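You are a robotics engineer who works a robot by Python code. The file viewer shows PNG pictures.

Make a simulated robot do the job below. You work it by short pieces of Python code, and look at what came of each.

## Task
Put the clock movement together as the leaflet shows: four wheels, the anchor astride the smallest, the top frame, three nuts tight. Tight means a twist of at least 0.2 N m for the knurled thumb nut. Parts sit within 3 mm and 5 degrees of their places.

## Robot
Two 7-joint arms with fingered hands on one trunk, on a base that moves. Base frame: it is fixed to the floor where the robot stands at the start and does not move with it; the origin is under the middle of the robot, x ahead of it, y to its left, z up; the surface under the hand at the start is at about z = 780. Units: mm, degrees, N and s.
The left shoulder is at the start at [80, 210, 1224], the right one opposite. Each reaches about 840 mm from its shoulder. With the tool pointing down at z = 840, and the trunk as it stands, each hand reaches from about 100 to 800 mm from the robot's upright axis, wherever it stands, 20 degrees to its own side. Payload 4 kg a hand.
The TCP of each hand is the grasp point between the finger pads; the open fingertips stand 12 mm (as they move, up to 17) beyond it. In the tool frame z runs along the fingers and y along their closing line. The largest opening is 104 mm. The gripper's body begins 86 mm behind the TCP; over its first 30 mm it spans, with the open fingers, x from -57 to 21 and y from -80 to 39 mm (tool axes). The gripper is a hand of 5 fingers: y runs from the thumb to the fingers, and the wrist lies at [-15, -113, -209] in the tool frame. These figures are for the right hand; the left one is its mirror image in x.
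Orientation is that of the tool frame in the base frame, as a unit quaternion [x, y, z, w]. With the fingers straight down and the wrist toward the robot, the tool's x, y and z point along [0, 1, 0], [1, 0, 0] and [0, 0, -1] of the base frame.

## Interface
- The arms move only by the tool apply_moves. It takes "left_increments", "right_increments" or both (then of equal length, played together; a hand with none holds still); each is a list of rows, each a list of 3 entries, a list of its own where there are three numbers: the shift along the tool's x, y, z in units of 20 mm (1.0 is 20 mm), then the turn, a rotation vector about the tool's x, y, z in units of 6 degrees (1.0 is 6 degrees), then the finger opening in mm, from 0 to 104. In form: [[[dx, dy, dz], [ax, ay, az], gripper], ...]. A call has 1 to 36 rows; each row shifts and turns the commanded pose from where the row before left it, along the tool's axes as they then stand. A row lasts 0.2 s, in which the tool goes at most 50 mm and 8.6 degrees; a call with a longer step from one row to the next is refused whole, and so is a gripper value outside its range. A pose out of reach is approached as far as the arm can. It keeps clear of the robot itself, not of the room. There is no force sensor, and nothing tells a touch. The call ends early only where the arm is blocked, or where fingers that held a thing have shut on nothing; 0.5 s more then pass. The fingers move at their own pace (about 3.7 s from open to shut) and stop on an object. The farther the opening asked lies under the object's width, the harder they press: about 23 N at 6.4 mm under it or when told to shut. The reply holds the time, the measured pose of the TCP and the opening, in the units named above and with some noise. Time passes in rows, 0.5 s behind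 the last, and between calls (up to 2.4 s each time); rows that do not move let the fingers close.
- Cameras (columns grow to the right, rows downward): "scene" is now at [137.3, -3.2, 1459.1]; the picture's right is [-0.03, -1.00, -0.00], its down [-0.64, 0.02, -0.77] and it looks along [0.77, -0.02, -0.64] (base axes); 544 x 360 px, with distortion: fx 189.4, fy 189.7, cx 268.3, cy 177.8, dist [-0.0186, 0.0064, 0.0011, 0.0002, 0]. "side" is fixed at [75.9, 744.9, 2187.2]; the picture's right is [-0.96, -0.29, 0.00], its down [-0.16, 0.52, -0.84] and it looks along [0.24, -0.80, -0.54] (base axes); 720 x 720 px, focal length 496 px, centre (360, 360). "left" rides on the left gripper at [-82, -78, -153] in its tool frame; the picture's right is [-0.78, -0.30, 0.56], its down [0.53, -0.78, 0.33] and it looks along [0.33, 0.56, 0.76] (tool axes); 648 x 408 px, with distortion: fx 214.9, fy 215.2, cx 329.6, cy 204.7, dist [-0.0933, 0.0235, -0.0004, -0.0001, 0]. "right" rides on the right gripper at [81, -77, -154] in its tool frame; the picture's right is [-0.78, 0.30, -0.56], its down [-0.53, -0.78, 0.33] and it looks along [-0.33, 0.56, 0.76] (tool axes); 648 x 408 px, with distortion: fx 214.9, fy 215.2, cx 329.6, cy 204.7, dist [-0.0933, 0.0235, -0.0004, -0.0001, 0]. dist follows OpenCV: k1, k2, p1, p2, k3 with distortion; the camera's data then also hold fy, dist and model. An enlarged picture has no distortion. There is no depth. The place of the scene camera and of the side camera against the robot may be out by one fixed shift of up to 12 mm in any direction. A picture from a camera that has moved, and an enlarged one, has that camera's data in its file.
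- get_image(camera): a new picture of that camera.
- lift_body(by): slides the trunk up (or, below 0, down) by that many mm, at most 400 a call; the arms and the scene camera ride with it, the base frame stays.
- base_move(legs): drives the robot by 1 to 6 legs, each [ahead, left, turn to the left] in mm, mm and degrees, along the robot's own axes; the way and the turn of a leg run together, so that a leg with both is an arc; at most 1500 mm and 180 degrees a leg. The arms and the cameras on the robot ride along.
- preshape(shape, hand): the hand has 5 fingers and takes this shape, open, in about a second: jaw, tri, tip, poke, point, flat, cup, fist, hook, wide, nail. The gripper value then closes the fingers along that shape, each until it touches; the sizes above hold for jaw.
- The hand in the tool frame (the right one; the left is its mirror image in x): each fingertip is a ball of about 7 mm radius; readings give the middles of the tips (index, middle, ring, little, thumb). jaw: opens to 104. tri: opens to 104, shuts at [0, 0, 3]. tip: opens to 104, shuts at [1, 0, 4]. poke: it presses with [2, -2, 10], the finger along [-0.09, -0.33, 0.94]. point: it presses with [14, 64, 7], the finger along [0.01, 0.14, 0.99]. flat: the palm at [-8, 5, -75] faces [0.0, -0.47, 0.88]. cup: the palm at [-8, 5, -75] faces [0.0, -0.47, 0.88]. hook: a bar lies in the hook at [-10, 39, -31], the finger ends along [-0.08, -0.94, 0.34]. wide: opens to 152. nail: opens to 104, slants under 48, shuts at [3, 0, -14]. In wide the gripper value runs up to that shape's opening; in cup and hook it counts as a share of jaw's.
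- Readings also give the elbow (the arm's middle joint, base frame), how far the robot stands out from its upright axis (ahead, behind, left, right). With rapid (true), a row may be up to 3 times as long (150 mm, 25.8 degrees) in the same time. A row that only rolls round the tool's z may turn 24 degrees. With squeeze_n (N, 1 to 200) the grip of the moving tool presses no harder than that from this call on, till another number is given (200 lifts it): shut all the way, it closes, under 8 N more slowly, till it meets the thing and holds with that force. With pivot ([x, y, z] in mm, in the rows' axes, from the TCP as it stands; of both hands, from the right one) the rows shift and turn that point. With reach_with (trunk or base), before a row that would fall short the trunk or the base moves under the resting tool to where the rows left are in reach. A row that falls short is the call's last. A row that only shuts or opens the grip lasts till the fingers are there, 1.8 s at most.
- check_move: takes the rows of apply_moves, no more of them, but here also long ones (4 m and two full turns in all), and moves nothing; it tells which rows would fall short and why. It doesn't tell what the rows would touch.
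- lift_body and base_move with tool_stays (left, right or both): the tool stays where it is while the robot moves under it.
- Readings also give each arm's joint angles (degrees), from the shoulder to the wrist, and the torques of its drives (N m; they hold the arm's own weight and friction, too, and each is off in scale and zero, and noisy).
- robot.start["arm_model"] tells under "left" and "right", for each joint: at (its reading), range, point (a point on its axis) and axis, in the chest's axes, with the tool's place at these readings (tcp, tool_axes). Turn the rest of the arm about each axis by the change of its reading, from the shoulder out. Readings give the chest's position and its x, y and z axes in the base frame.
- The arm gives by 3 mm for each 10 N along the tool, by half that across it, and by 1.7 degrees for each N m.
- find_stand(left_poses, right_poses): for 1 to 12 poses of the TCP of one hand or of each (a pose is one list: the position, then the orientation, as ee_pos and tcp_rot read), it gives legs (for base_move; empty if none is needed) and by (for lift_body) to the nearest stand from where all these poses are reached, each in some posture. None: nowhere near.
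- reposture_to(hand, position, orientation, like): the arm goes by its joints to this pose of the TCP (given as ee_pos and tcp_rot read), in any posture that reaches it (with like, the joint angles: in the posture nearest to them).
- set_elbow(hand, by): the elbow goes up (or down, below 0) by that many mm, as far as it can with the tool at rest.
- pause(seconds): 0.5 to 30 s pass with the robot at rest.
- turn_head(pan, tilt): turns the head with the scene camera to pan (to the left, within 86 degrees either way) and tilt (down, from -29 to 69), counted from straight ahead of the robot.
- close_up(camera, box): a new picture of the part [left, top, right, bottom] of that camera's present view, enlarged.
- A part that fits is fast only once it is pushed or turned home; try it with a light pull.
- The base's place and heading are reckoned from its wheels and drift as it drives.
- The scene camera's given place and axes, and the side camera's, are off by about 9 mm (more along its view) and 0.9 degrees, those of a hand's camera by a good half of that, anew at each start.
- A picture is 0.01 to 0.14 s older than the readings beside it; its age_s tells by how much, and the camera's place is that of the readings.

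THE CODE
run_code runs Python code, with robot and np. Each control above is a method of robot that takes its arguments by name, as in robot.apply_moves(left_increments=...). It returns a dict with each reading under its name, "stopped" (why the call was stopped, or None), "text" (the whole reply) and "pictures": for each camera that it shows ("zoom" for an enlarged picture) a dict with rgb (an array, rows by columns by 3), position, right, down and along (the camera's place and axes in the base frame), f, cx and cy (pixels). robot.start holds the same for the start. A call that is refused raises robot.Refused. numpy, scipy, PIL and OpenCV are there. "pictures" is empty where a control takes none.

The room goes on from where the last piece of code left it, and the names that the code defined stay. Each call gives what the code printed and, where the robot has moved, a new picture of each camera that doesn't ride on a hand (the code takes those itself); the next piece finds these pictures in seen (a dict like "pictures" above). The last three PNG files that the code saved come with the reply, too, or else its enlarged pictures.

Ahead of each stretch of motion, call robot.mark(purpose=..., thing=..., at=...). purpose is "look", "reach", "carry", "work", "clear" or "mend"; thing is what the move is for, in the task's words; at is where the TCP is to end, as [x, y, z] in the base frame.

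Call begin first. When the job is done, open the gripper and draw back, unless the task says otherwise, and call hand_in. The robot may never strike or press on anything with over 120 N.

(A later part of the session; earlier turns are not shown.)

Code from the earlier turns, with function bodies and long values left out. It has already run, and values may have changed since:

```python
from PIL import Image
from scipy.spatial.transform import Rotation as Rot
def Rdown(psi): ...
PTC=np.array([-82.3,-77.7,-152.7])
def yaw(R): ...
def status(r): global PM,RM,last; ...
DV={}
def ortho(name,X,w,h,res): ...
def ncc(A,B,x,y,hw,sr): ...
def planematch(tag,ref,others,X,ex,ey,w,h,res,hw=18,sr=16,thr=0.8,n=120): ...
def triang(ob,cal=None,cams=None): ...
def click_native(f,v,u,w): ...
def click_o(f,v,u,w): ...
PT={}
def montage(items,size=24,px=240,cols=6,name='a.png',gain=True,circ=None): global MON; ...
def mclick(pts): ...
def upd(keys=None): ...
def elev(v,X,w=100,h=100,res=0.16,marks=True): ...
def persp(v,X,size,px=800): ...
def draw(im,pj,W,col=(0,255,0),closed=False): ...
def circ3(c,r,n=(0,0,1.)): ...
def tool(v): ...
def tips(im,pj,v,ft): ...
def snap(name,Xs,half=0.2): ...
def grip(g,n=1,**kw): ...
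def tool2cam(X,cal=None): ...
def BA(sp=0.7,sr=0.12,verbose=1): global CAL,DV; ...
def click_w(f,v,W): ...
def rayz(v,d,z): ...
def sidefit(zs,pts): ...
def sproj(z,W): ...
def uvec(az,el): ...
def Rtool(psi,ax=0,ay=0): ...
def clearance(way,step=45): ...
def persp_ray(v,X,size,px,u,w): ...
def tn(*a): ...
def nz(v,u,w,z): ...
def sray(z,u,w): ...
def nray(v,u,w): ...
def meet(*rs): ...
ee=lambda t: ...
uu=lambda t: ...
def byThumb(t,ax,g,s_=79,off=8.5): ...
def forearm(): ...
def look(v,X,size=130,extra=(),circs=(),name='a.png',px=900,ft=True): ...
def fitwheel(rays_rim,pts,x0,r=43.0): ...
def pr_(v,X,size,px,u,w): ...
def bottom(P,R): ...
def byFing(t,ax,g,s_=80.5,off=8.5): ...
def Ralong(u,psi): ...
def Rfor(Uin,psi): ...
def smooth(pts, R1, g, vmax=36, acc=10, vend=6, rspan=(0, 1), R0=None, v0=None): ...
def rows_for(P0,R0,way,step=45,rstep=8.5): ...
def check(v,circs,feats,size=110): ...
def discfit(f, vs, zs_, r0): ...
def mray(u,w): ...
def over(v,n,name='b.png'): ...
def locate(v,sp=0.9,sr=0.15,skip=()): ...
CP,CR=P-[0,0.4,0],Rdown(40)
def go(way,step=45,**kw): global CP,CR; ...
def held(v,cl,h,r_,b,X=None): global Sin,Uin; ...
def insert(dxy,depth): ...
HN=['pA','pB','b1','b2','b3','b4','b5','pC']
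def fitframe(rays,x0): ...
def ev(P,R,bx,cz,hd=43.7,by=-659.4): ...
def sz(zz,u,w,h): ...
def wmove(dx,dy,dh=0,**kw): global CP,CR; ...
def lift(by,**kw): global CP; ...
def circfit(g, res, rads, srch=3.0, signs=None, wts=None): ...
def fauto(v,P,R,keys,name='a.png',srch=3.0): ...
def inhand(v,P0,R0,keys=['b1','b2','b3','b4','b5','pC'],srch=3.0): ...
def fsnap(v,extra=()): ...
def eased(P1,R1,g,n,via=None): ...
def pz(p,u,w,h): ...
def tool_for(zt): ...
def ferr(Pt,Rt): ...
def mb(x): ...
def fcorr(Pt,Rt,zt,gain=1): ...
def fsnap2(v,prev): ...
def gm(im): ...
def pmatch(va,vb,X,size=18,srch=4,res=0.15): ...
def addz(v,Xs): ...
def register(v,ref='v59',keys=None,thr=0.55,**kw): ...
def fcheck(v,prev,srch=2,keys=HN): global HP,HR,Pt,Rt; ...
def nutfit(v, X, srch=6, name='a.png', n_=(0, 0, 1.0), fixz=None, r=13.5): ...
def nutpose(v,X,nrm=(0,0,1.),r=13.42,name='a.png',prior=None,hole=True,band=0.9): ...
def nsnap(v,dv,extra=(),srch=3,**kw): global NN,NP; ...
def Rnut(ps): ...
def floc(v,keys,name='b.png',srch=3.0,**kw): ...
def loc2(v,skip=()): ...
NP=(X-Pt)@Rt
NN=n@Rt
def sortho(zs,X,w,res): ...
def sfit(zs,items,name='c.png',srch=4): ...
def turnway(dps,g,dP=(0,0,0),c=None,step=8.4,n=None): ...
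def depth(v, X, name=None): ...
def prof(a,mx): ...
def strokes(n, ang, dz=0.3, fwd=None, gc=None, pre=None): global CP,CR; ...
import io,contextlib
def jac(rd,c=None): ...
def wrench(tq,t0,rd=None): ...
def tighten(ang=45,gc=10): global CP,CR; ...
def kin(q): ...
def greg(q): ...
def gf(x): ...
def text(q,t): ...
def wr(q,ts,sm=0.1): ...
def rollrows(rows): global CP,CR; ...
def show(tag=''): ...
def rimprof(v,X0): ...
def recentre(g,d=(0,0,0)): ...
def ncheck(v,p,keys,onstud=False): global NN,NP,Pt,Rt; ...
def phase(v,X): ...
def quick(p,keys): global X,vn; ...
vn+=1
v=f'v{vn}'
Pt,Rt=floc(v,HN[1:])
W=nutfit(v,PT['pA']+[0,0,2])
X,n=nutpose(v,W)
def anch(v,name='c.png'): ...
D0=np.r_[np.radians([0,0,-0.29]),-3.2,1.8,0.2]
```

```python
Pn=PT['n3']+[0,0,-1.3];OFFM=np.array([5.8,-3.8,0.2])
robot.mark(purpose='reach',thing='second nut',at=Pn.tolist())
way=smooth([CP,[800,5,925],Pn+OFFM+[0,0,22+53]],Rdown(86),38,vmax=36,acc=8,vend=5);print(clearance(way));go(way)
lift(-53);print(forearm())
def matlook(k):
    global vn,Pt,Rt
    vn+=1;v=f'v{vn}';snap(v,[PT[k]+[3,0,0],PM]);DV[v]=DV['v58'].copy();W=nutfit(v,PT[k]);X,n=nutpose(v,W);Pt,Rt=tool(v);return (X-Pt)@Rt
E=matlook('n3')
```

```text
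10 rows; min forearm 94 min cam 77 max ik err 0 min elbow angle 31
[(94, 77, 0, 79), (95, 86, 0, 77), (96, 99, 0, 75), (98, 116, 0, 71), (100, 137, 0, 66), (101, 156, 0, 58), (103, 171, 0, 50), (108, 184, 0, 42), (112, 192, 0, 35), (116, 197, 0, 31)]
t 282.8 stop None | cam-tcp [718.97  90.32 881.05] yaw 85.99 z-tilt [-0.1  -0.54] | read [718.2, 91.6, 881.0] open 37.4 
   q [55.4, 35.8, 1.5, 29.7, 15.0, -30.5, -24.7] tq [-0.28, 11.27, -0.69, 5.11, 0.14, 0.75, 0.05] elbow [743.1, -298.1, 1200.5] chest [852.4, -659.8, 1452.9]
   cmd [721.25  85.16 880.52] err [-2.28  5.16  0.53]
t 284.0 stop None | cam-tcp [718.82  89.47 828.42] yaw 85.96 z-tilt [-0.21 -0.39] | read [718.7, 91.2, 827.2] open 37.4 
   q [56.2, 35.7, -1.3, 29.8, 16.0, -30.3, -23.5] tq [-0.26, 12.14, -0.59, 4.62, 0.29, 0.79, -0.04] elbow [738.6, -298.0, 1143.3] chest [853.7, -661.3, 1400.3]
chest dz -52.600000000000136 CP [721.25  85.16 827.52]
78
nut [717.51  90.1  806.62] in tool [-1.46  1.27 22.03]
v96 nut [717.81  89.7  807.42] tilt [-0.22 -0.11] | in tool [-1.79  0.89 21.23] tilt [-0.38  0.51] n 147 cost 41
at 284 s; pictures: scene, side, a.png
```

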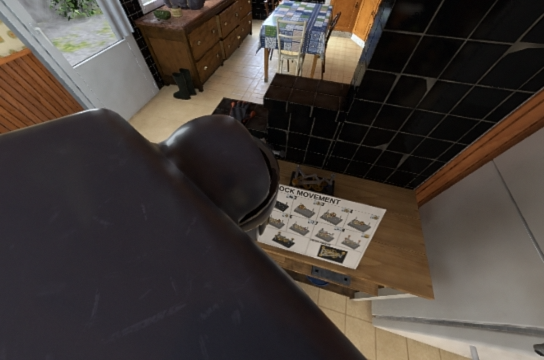

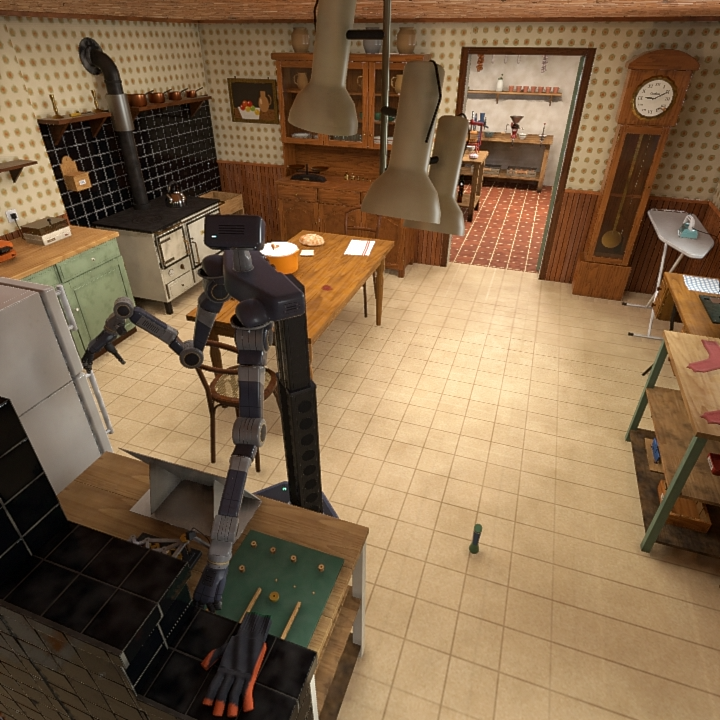

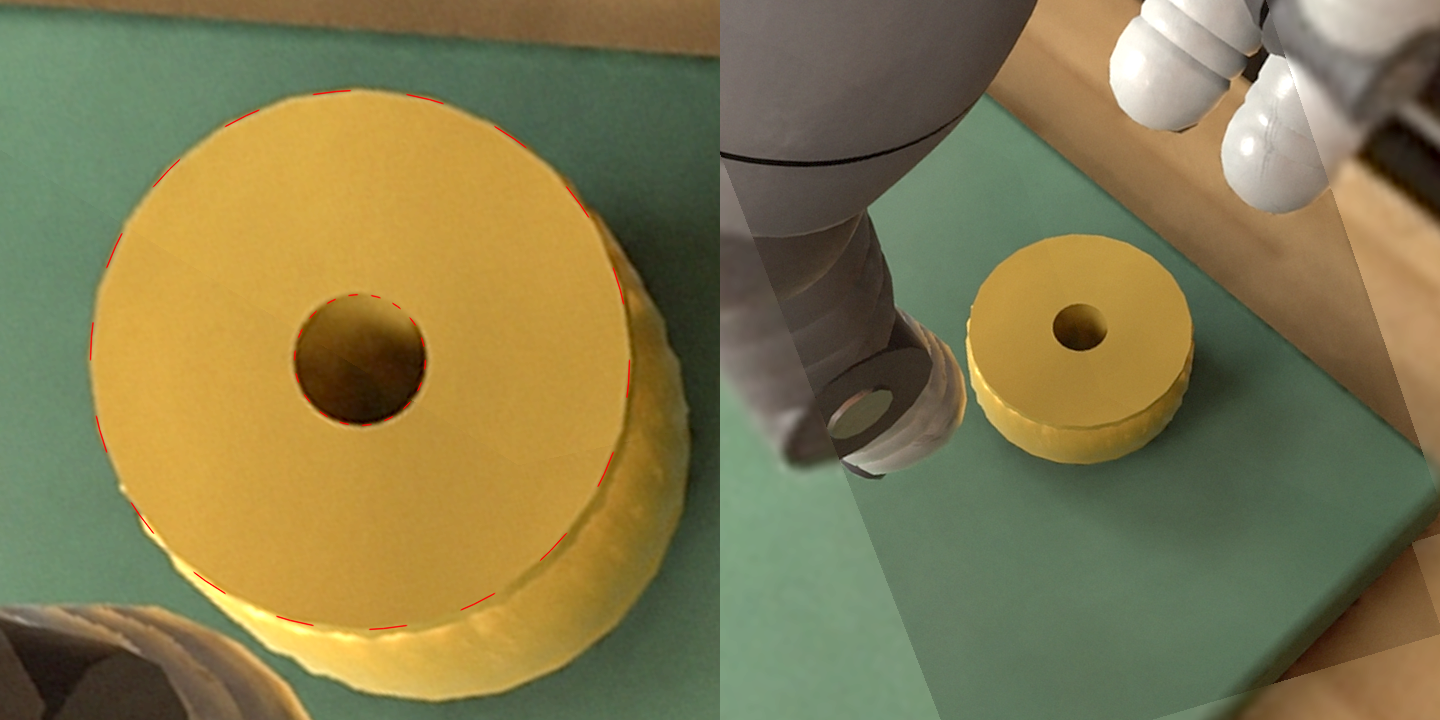

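```python
def pick(E):
    global vn,NP,NN
    way=smooth([CP,CP+CR@(E-[0.5,0.6,-1.6])],CR,35,vmax=10,acc=3,vend=3);print(clearance(way));go(way+[(way[-1][0],CR,35),(way[-1][0],CR,16)])
    vn+=1;NP=np.array([1,0.6,-1.]);NN=np.array([0,0,-1.]);nsnap(f'v{vn}','v58');print(forearm())
    return abs(NP-[1,0.6,-1]).max()<2.5 and np.degrees(np.hypot(*NN[:2]))<4 and last['left_opening']<23
ok=pick(E)
if ok:
    robot.mark(purpose='carry',thing='second nut',at=(PT['pB']+[0,0,5]).tolist())
    OFF=np.array([3.2,-7.5,-0.8])
    R1=Rnut(160);P1=PT['pB']+[0,0,14+9]-R1@NP+OFF
    way=smooth([CP,CP+[3,-2,25],[770,58,895],P1+[-30,5,8],P1],R1,16,vmax=28,acc=5,vend=3,rspan=(0.15,1));print(clearance(way));print([(P+R@PTC).round()[1] for P,R,g in way]);go(way)
    vn+=1;X,n=ncheck(f'v{vn}','pB',['pB','b1','b2','b3'])
```

```text
4 rows; min forearm 70 min cam 207 max ik err 0 min elbow angle 22
[(72, 207, 0, 30), (71, 210, 0, 27), (70, 212, 0, 24), (70, 214, 0, 22)]
t 287.3 stop None | cam-tcp [721.8   91.86 804.78] yaw 85.87 z-tilt [-0.23 -0.36] | read [722.0, 93.7, 804.5] open 20.1 
   q [55.5, 39.3, -0.8, 19.3, 19.5, -23.7, -27.5] tq [-0.17, 12.63, -0.64, 4.66, 0.22, 0.74, 0.01] elbow [738.4, -281.4, 1158.1] chest [853.8, -661.0, 1400.2]
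   cmd [723.55  85.29 804.69] err [-1.76  6.57  0.1 ]
nut [718.87  93.46 806.02] in tool [ 0.28  1.99 -1.01]
v97 nut [719.34  92.89 807.08] tilt [1.83 0.43] | in tool [-0.22  1.45 -2.06] tilt [ 1.61 -0.19] n 134 cost 43
77
15 rows; min forearm 62 min cam 199 max ik err 0 min elbow angle 25
[(70, 212, 0, 25), (69, 208, 0, 29), (69, 202, 0, 36), (66, 199, 0, 44), (62, 202, 0, 52), (64, 208, 0, 57), (69, 218, 0, 60), (74, 229, 0, 60), (78, 242, 0, 59), (83, 255, 0, 56), (89, 267, 0, 52), (96, 278, 0, 47), (101, 285, 0, 41), (104, 288, 0, 37), (106, 289, 0, 35)]
[np.float64(2.0), np.float64(1.0), np.float64(-1.0), np.float64(-0.0), np.float64(3.0), np.float64(9.0), np.float64(17.0), np.float64(27.0), np.float64(38.0), np.float64(49.0), np.float64(61.0), np.float64(70.0), np.float64(76.0), np.float64(79.0), np.float64(80.0)]
t 291.1 stop None | cam-tcp [881.84  38.1  911.19] yaw 159.85 z-tilt [0.09 0.75] | read [881.6, 40.3, 911.5] open 19.6 
   q [18.7, 43.2, 5.0, 34.3, -41.0, -82.2, 102.2] tq [-0.04, 12.26, -1.26, 4.61, -0.88, -0.01, -0.02] elbow [856.3, -288.0, 1170.4] chest [854.5, -659.7, 1399.0]
   cmd [883.14  32.43 910.03] err [-1.3   5.67  1.17]
loc v98 [-0.02  0.03 -0.27] [-3.67  1.58  0.39] {'FpB': 0.11, 'Fb1': 0.11, 'Fb2': 0.16, 'Fb3': 0.09}
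nut [876.6   41.04 913.72] in tool [-0.46  1.53 -2.06]
v98 nut [877.46  41.36 915.09] tilt [-0.8   1.25] | in tool [-1.08  0.84 -3.42] tilt [ 1.6  -1.37] n 124 cost 49
nut bottom - stud tip [-1.    0.46 11.2 ] tool-CP [-5.27  7.67  1.63]
on axis: top z 916.26 lateral 1.17
at 291 s; pictures: scene, side, b.png, a.png
```

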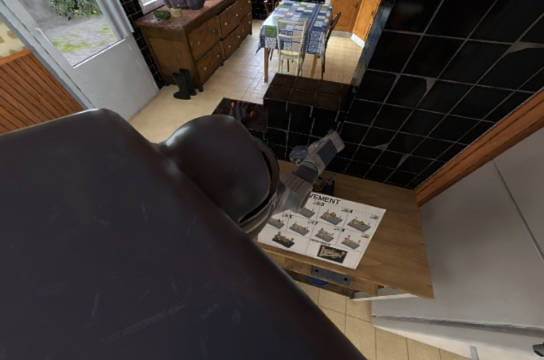

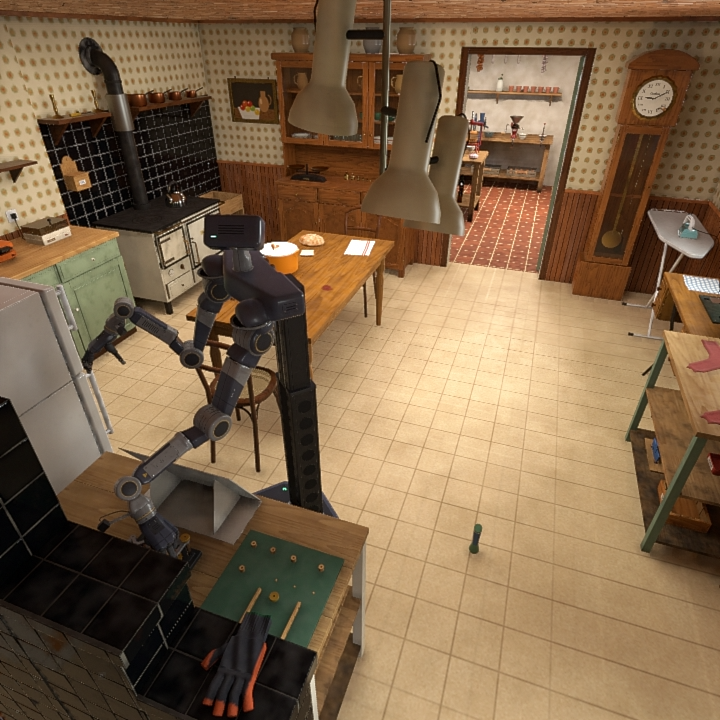

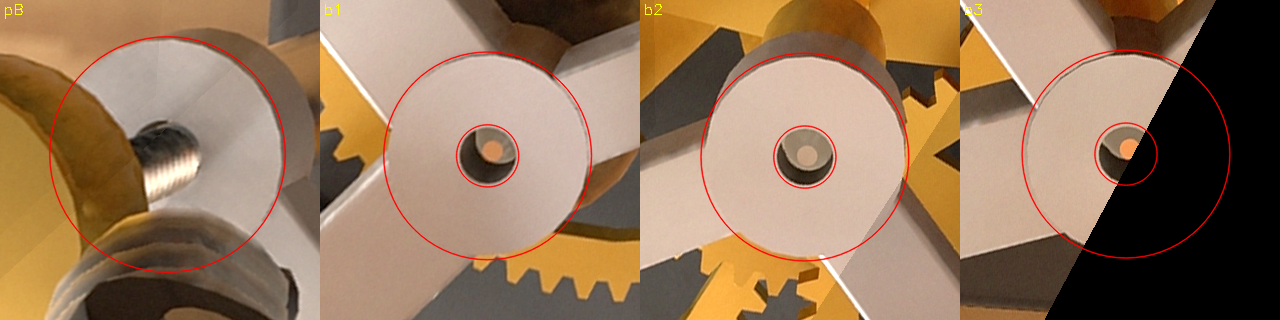

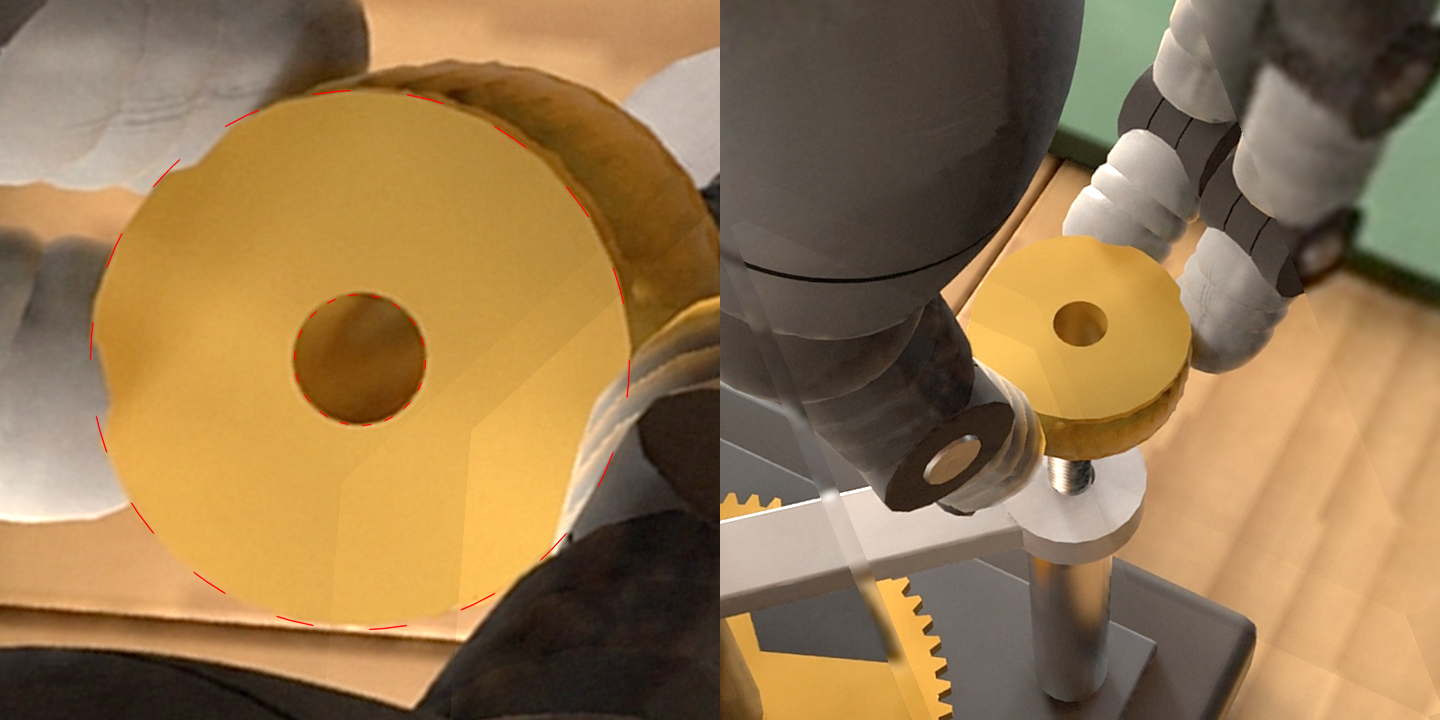

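```python
R1=Rot.from_rotvec(np.radians([0.9,0.2,0])).as_matrix()@CR
P0=CP+[1.5,-0.45,0]
go([(CP+[0.8,-0.2,-2],R1,16),(P0-[0,0,5],R1,16),(P0-[0,0,8],R1,16),(P0-[0,0,10],R1,16),(P0-[0,0,12],R1,16),(P0-[0,0,14],R1,16)]);w=show()
vn+=1;X,n=ncheck(f'v{vn}','pB',['b1','b2'])
if X[2]<901.7 and w[2]>-2.5:
    go(eased(CP-[0,0,X[2]-895.2+1.6],CR,16,4));show();d=quick('pB',['b1','b2'])
```

```text
t 292.7 stop None | cam-tcp [883.08  37.12 895.49] yaw 159.92 z-tilt [-0.1   1.65] | read [882.3, 39.4, 895.6] open 20.6 
   q [18.6, 43.3, 4.6, 30.9, -41.6, -79.5, 105.2] tq [0.02, 12.13, -1.24, 4.7, -0.9, -0.09, 0.0] elbow [859.2, -290.3, 1167.6] chest [854.6, -659.5, 1399.0]
   cmd [884.64  31.98 896.03] err [-1.57  5.13 -0.54]
 psi 160 F tool [-0.22  0.6   0.08] M [-0.01 -0.03 -0.02] 0.068 Mz(pure) -0.01 0.042 tips [-9.2 15.9] [ 9.1 16.8] [ -0.3 -16.9] ext [ 0.19 -0.24  0.1   0.21 -0.1   0.04 -0.  ]
loc v99 [-0.01  0.04 -0.3 ] [-3.68  2.15  1.42] {'Fb1': 0.05, 'Fb2': 0.04}
nut [878.83  40.61 900.45] in tool [-0.79  0.54 -3.43]
v99 nut [877.96  40.25 899.08] tilt [-0.27 -1.39] | in tool [-0.12  1.21 -2.08] tilt [ 0.09 -0.47] n 130 cost 39
nut bottom - stud tip [-0.62 -0.01 -4.81] tool-CP [-5.6   7.79  0.96]
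on axis: top z 900.20 lateral 0.07
t 293.9 stop None | cam-tcp [883.12  37.56 893.33] yaw 159.85 z-tilt [-0.18  1.77] | read [883.1, 39.9, 891.7] open 19.5 
   q [18.7, 43.6, 4.5, 29.5, -41.8, -78.6, 106.0] tq [-0.02, 11.09, -1.03, 3.8, -0.52, -0.24, -0.07] elbow [857.2, -288.0, 1166.9] chest [854.6, -660.1, 1399.1]
   cmd [884.64  31.98 890.54] err [-1.53  5.57  2.79]
 psi 160 F tool [0.66 0.27 2.13] M [-0.03 -0.05 -0.02] 0.068 Mz(pure) -0.02 0.042 tips [-7.9 16.7] [ 8.7 15.6] [ -0.3 -16.9] ext [ 0.15 -1.27  0.36 -0.72  0.26 -0.1  -0.07]
   v100 depth 4.79 phase 5.2 (0.048) nut [878.7   40.64 896.02] in tool [-0.49  1.06 -2.53] DV -0.29 [-3.36  1.8   0.13] open 19.5 forearm 103 t 293.9
at 294 s; pictures: scene, side, b.png, a.png, c.png
```

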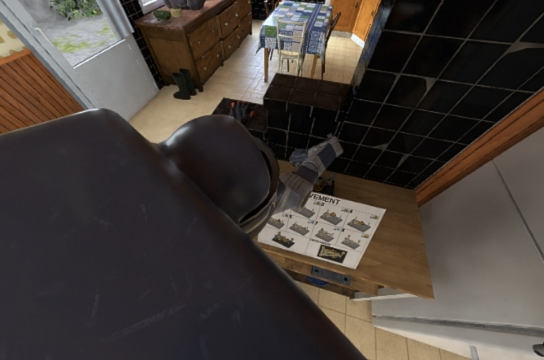

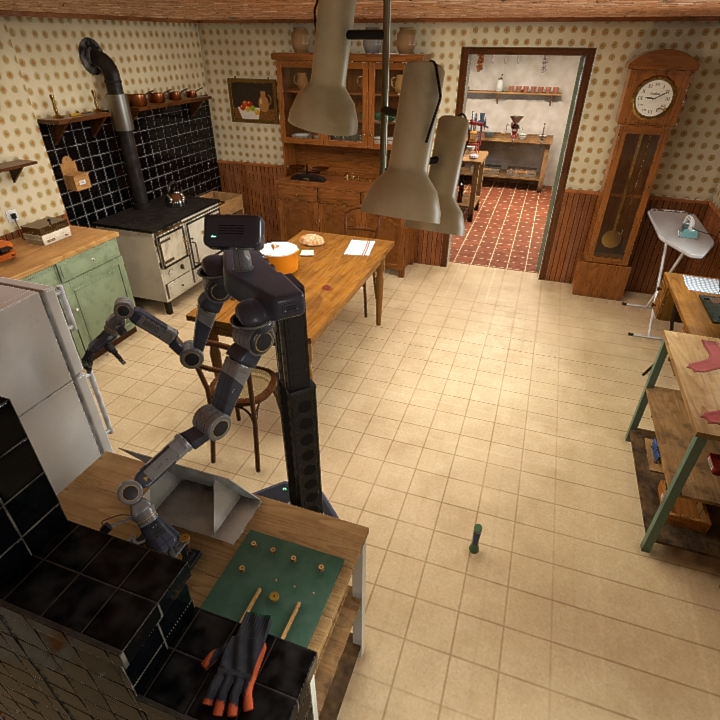

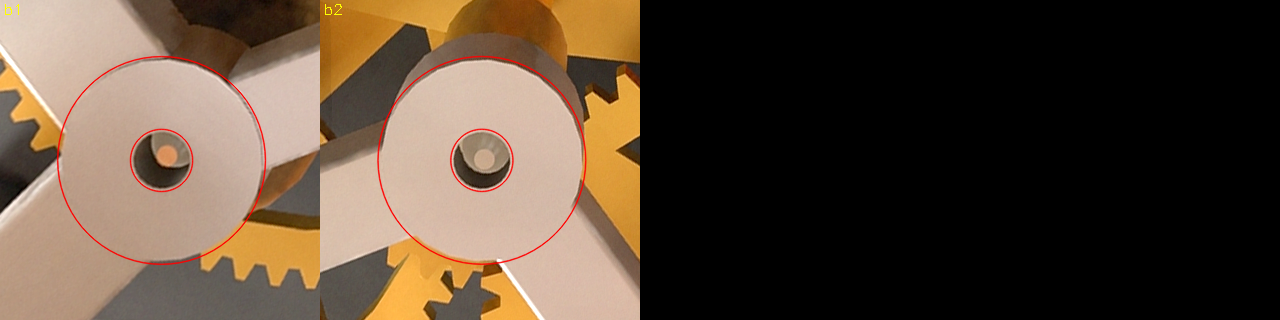

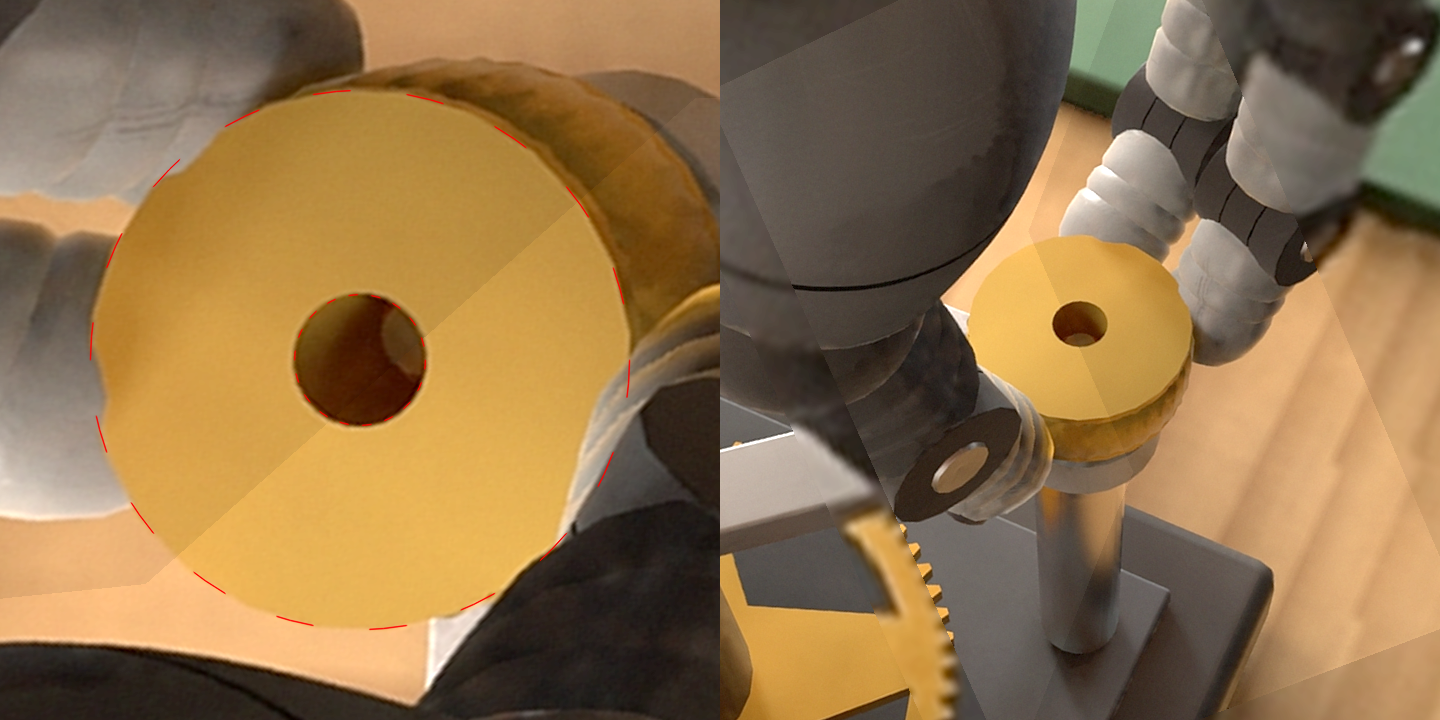

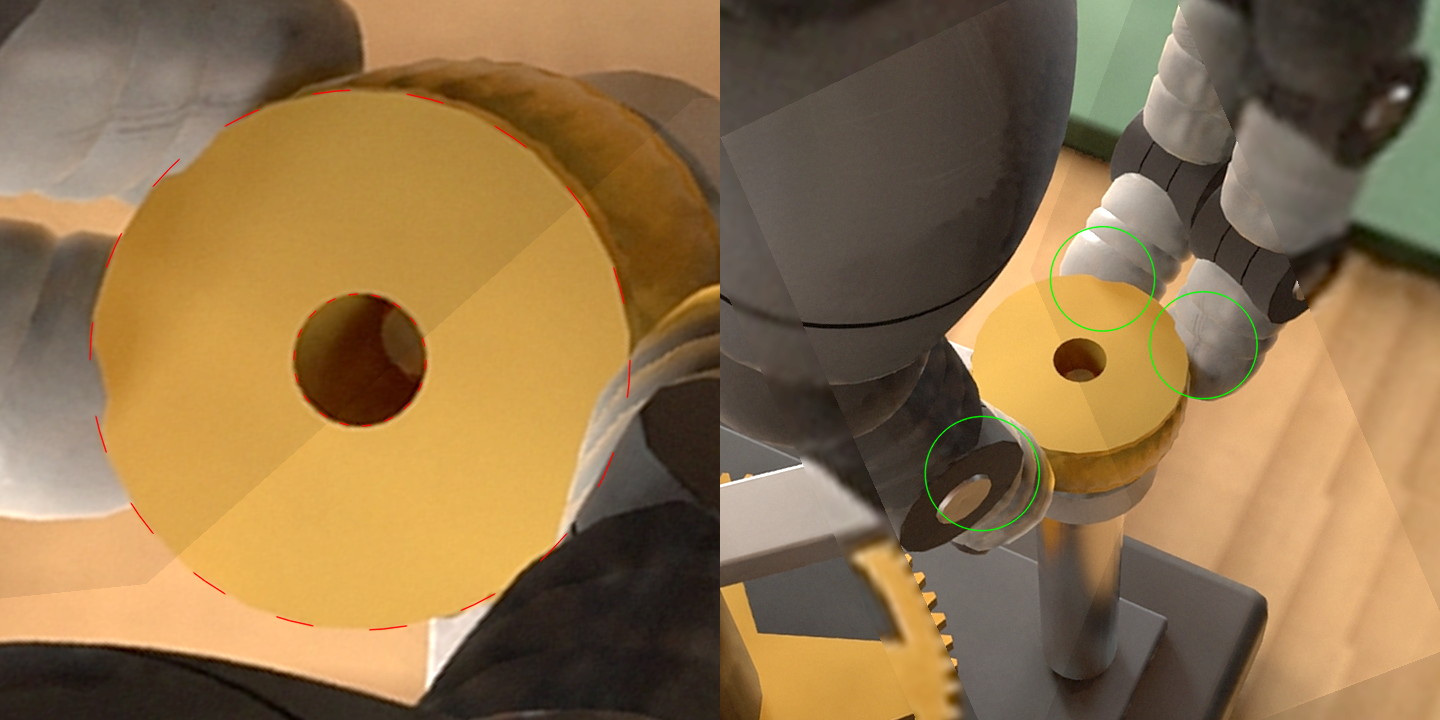

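```python
robot.mark(purpose='work',thing='second nut',at=(PT['pB']+[0,0,2]).tolist())
CA=(CP.copy(),CR.copy(),NP.copy())
way=turnway(-150,16,[0,0,-0.8],c=CP+CR@(NP+[0.9,0,0]));print(clearance(way));go(way);show()
d=quick('pB',['b1','b2','b3']);print(Pt-CP)
```

```text
19 rows; min forearm 61 min cam 121 max ik err 0 min elbow angle 27
[(91, 278, 0, 35), (81, 263, 0, 42), (74, 247, 0, 48), (69, 231, 0, 52), (66, 215, 0, 56), (63, 199, 0, 60), (62, 184, 0, 62), (61, 170, 0, 63), (61, 157, 0, 64), (61, 146, 0, 64), (62, 137, 0, 63), (63, 129, 0, 61), (65, 124, 0, 58), (68, 122, 0, 55), (73, 121, 0, 50), (79, 123, 0, 45), (89, 127, 0, 39), (102, 134, 0, 31), (110, 138, 0, 27)]
t 298.1 stop None | cam-tcp [880.7   36.46 891.  ] yaw 9.61 z-tilt [ 1.09 -2.21] | read [881.0, 37.7, 892.5] open 19.9 
   q [49.0, 47.0, -7.4, 23.6, 46.1, -70.1, -92.9] tq [0.24, 11.63, -0.52, 3.59, 0.24, -0.04, -0.1] elbow [752.9, -247.7, 1181.0] chest [854.2, -659.9, 1399.0]
   cmd [882.58  31.22 889.74] err [-1.87  5.24  1.26]
 psi 10 F tool [-0.06 -1.23  3.11] M [-0.01  0.03 -0.09] 0.068 Mz(pure) -0.09 0.042 tips [-7.9 16.7] [10.4 16.9] [  0.4 -16.9] ext [ 0.42 -1.39 -0.52 -1.06 -0.65 -0.01 -0.1 ]
   v101 depth 4.31 phase 4.4 (0.039) nut [878.22  40.06 895.9 ] in tool [ 0.08  1.44 -3.14] DV -0.24 [-4.26  3.21  1.59] open 19.9 forearm 119 t 298.1
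[-5.71  8.42  3.01]
at 298 s; pictures: scene, side, b.png, a.png, c.png
```

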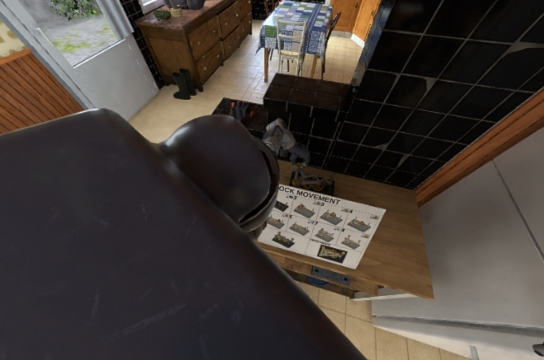

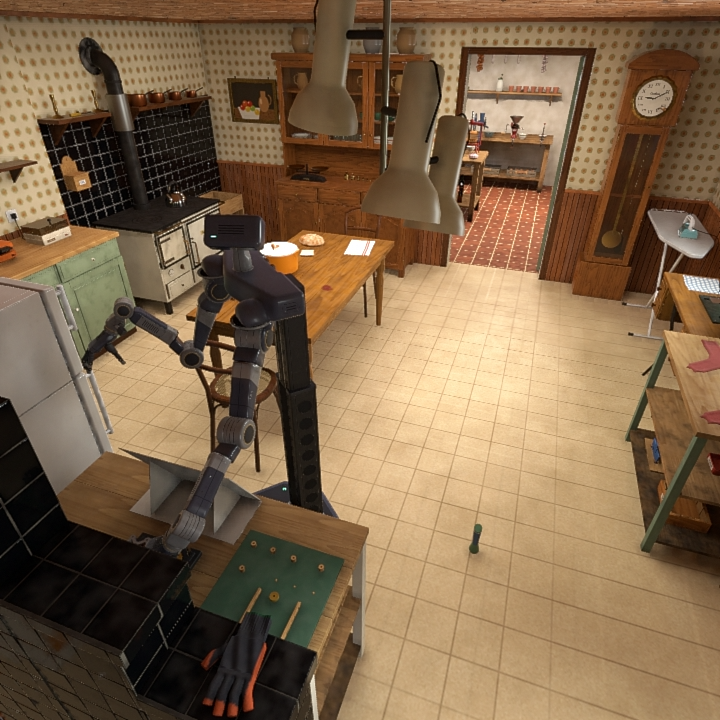

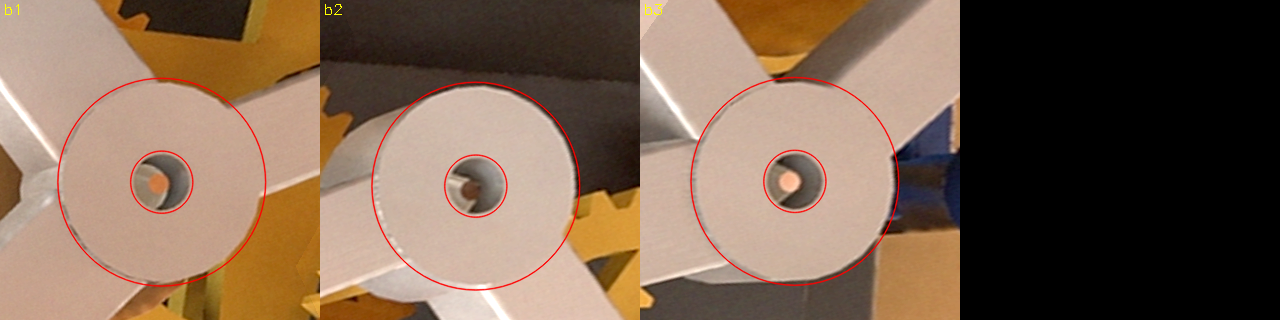

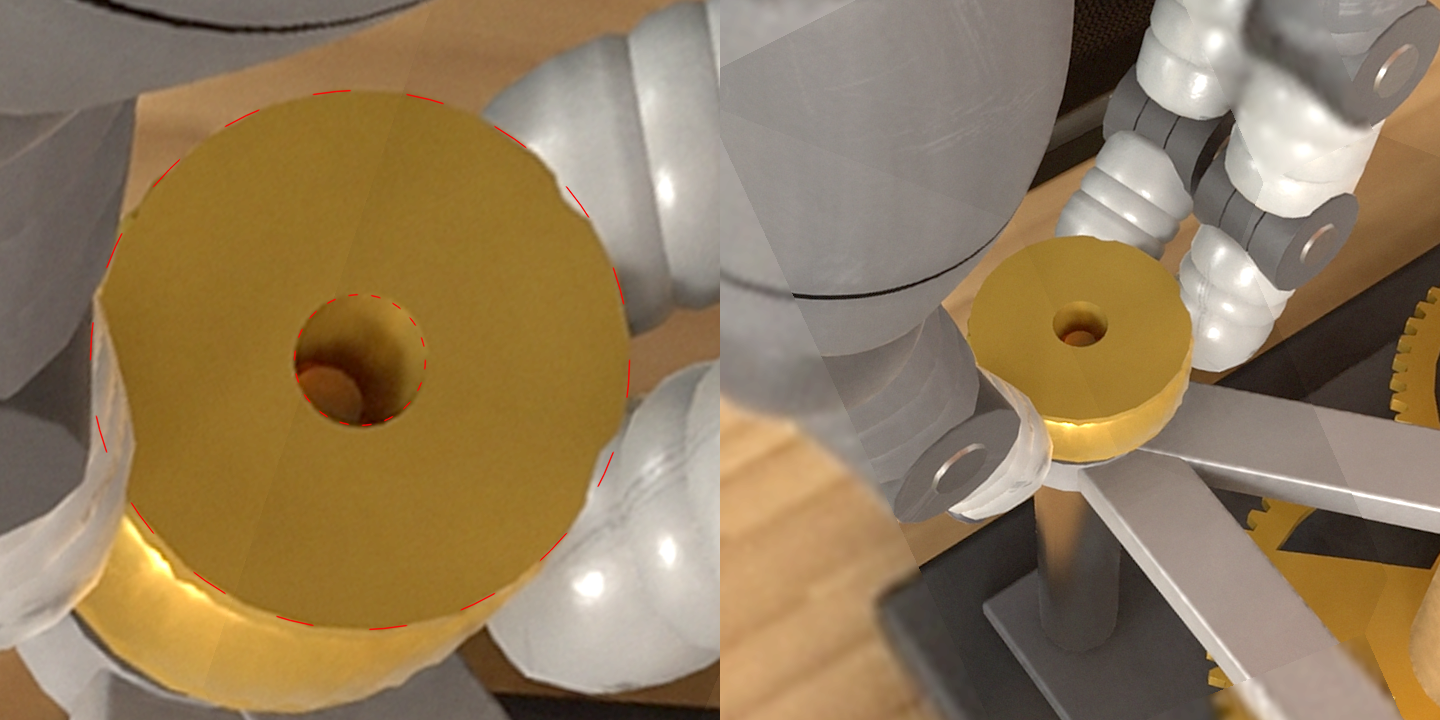

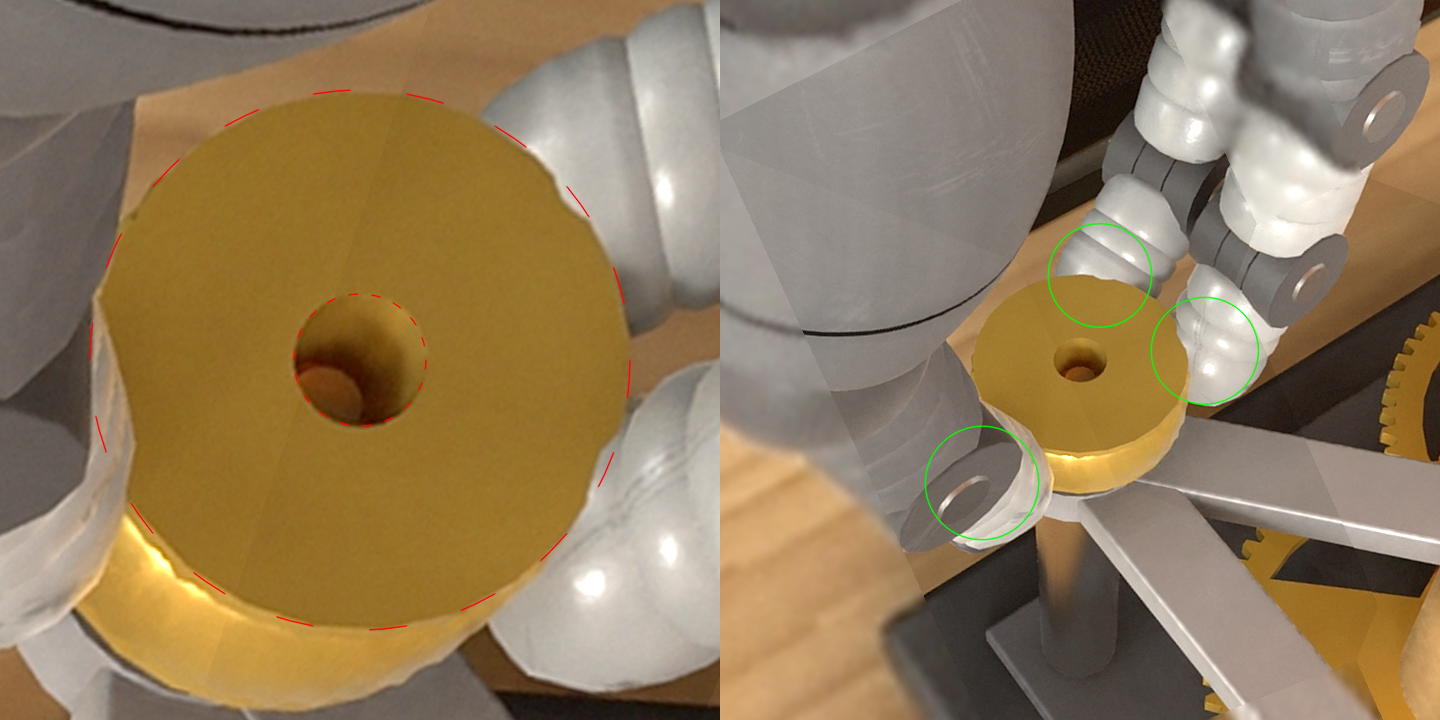

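```python
TV=np.array([1.2,0.7]);dprev=4.31
for i in range(6):
    with contextlib.redirect_stdout(io.StringIO()): r=strokes(1,150,dz=0.4,pre=(np.array([883.7,31.1,892.3])-CP,Rdown(10)) if i==0 else None)
    w=show();d=quick('pB',['b1','b2','b3'])
    if r['stopped'] or dprev-d<0.25 or d<2.05 or np.linalg.norm(w[:3])>7: print('halt',r['stopped']);break
    dprev=d
print(CP)
```

```text
psi 10 F tool [-2.48 -1.81 -1.88] M [-0.   -0.07 -0.06] 0.066 Mz(pure) -0.05 0.042 tips [-9.5 15.9] [ 8.7 15.6] [  0.2 -17. ] ext [ 0.22 -0.25  0.04 -0.46 -0.09 -0.68  0.03]
   v102 depth 3.92 phase -5.2 (0.047) nut [878.44  40.3  894.88] in tool [ 0.2   0.96 -1.73] DV -0.28 [-3.81  2.53  0.39] open 20.5 forearm 113 t 306.4
 psi 10 F tool [-1.79  2.44 -0.27] M [-0.01 -0.02 -0.07] 0.066 Mz(pure) -0.07 0.041 tips [-8.7 16. ] [ 8.3 17.4] [  1.6 -17.4] ext [-1.26 -0.15 -0.29 -0.25  0.59 -0.46  0.04]
   v103 depth 3.59 phase -0.6 (0.042) nut [878.51  40.37 894.53] in tool [ 0.13  1.58 -1.49] DV -0.22 [-5.21  2.85  0.47] open 21.3 forearm 112 t 314.0
 psi 10 F tool [-0.08 -1.42 -0.58] M [-0.01  0.    0.02] 0.066 Mz(pure) 0.02 0.042 tips [-9.2 16.3] [ 8.8 18.4] [  1.2 -17. ] ext [ 0.59  0.57  0.06 -0.12 -0.23 -0.04  0.01]
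   v104 depth 3.20 phase -2.8 (0.038) nut [878.33  40.35 894.23] in tool [ 1.39  1.66 -1.36] DV -0.28 [-3.99  3.41 -0.09] open 19.8 forearm 111 t 322.0
 psi 10 F tool [0.39 1.28 0.86] M [ 0.01 -0.04 -0.01] 0.066 Mz(pure) -0.02 0.042 tips [-9.2 16.8] [10.1 17.4] [  0.2 -16. ] ext [-0.51 -0.54  0.05 -0.01  0.2   0.11 -0.03]
   v105 depth 3.05 phase -4.2 (0.045) nut [878.37  40.25 893.69] in tool [ 0.39  1.59 -0.97] DV -0.37 [-4.44  1.97  0.35] open 21.3 forearm 113 t 329.6
halt None
[883.7   31.1  890.67]
at 330 s; pictures: scene, side, b.png, a.png, c.png
```

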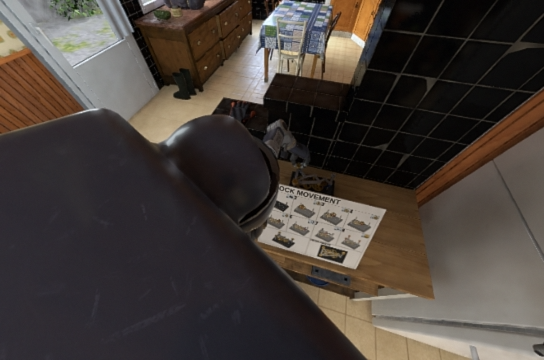

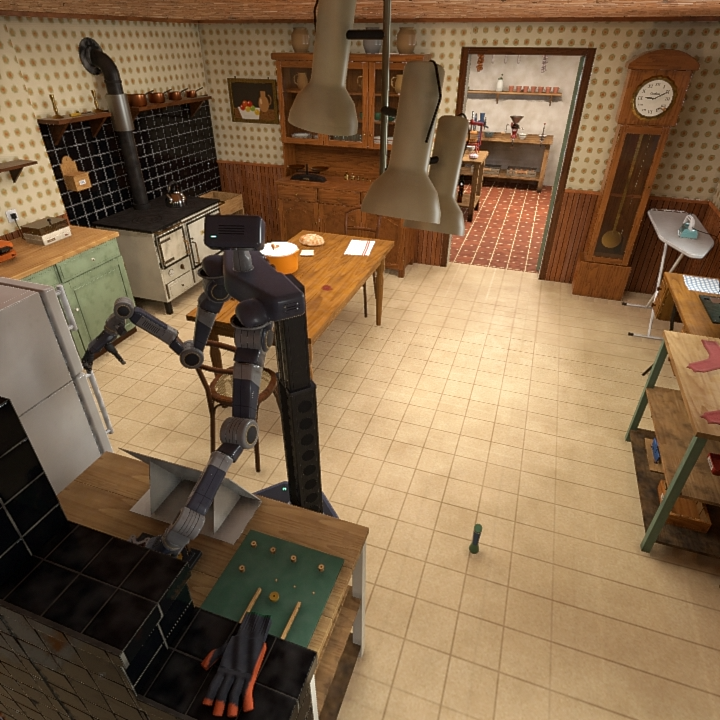

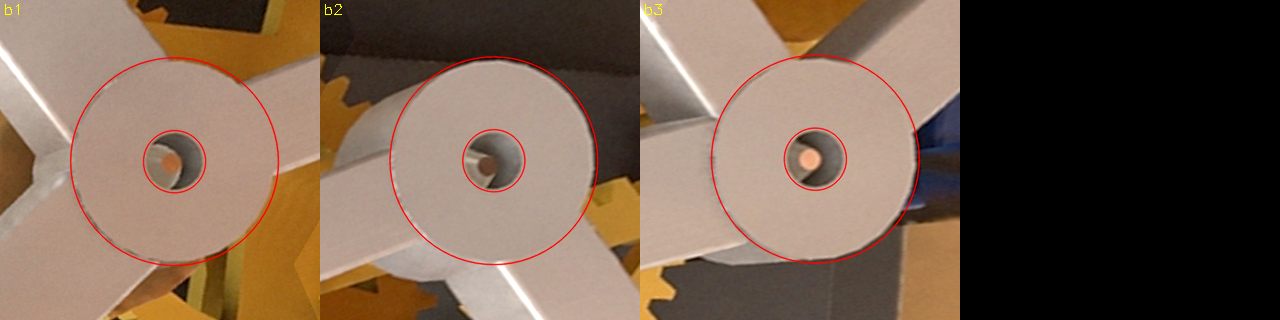

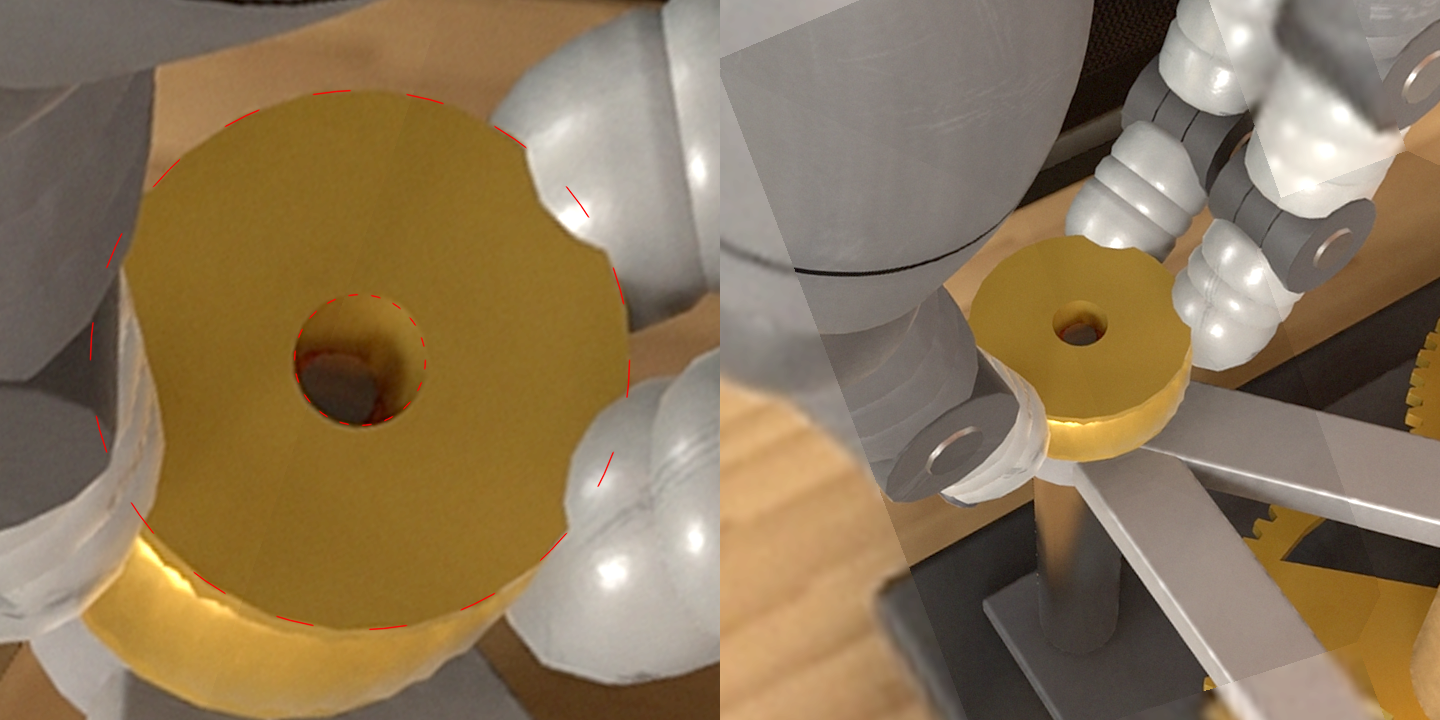

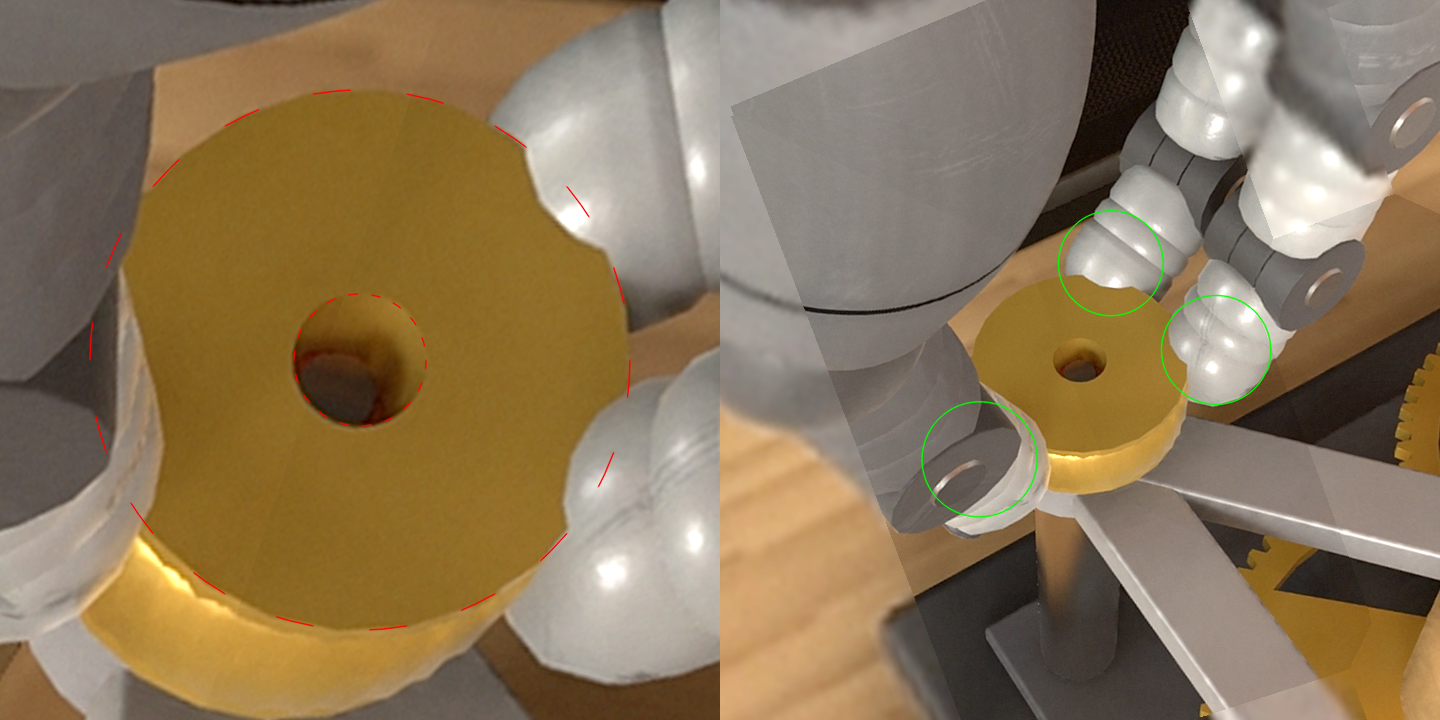

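```python
for i in range(2):
    with contextlib.redirect_stdout(io.StringIO()): r=strokes(1,150,dz=0.5)
    w=show();d=quick('pB',['b1','b2','b3'])
    if r['stopped'] or last['left_fingertips'][4][0]<-3 or np.linalg.norm(w[:3])>7: print('halt',r['stopped']);break
print(CP)
```

```text
psi 10 F tool [ 0.69 -1.1  -0.94] M [-0.    0.01  0.04] 0.066 Mz(pure) 0.04 0.042 tips [-8.6 14.2] [ 8.9 17.3] [  0.4 -17.8] ext [ 0.63  0.79  0.16  0.35 -0.14  0.17  0.  ]
   v106 depth 1.91 phase -4.6 (0.042) nut [878.61  40.44 892.86] in tool [ 0.64  1.21 -1.62] DV -0.25 [-4.67  3.66  0.98] open 20.1 forearm 112 t 337.5
 psi 10 F tool [-1.36 -1.14  0.78] M [-0.01  0.05 -0.08] 0.066 Mz(pure) -0.08 0.042 tips [-8.7 16.6] [ 8.9 17.3] [  0.4 -17.8] ext [ 0.16 -1.   -0.38 -0.61 -0.38 -0.36 -0.03]
   v107 depth 2.00 phase -4.0 (0.052) nut [878.45  40.45 892.83] in tool [ 0.18  1.32 -1.54] DV -0.22 [-3.59  3.16  0.92] open 19.7 forearm 112 t 345.6
[883.7   31.1  889.67]
at 346 s; pictures: scene, side, b.png, a.png, c.png
```

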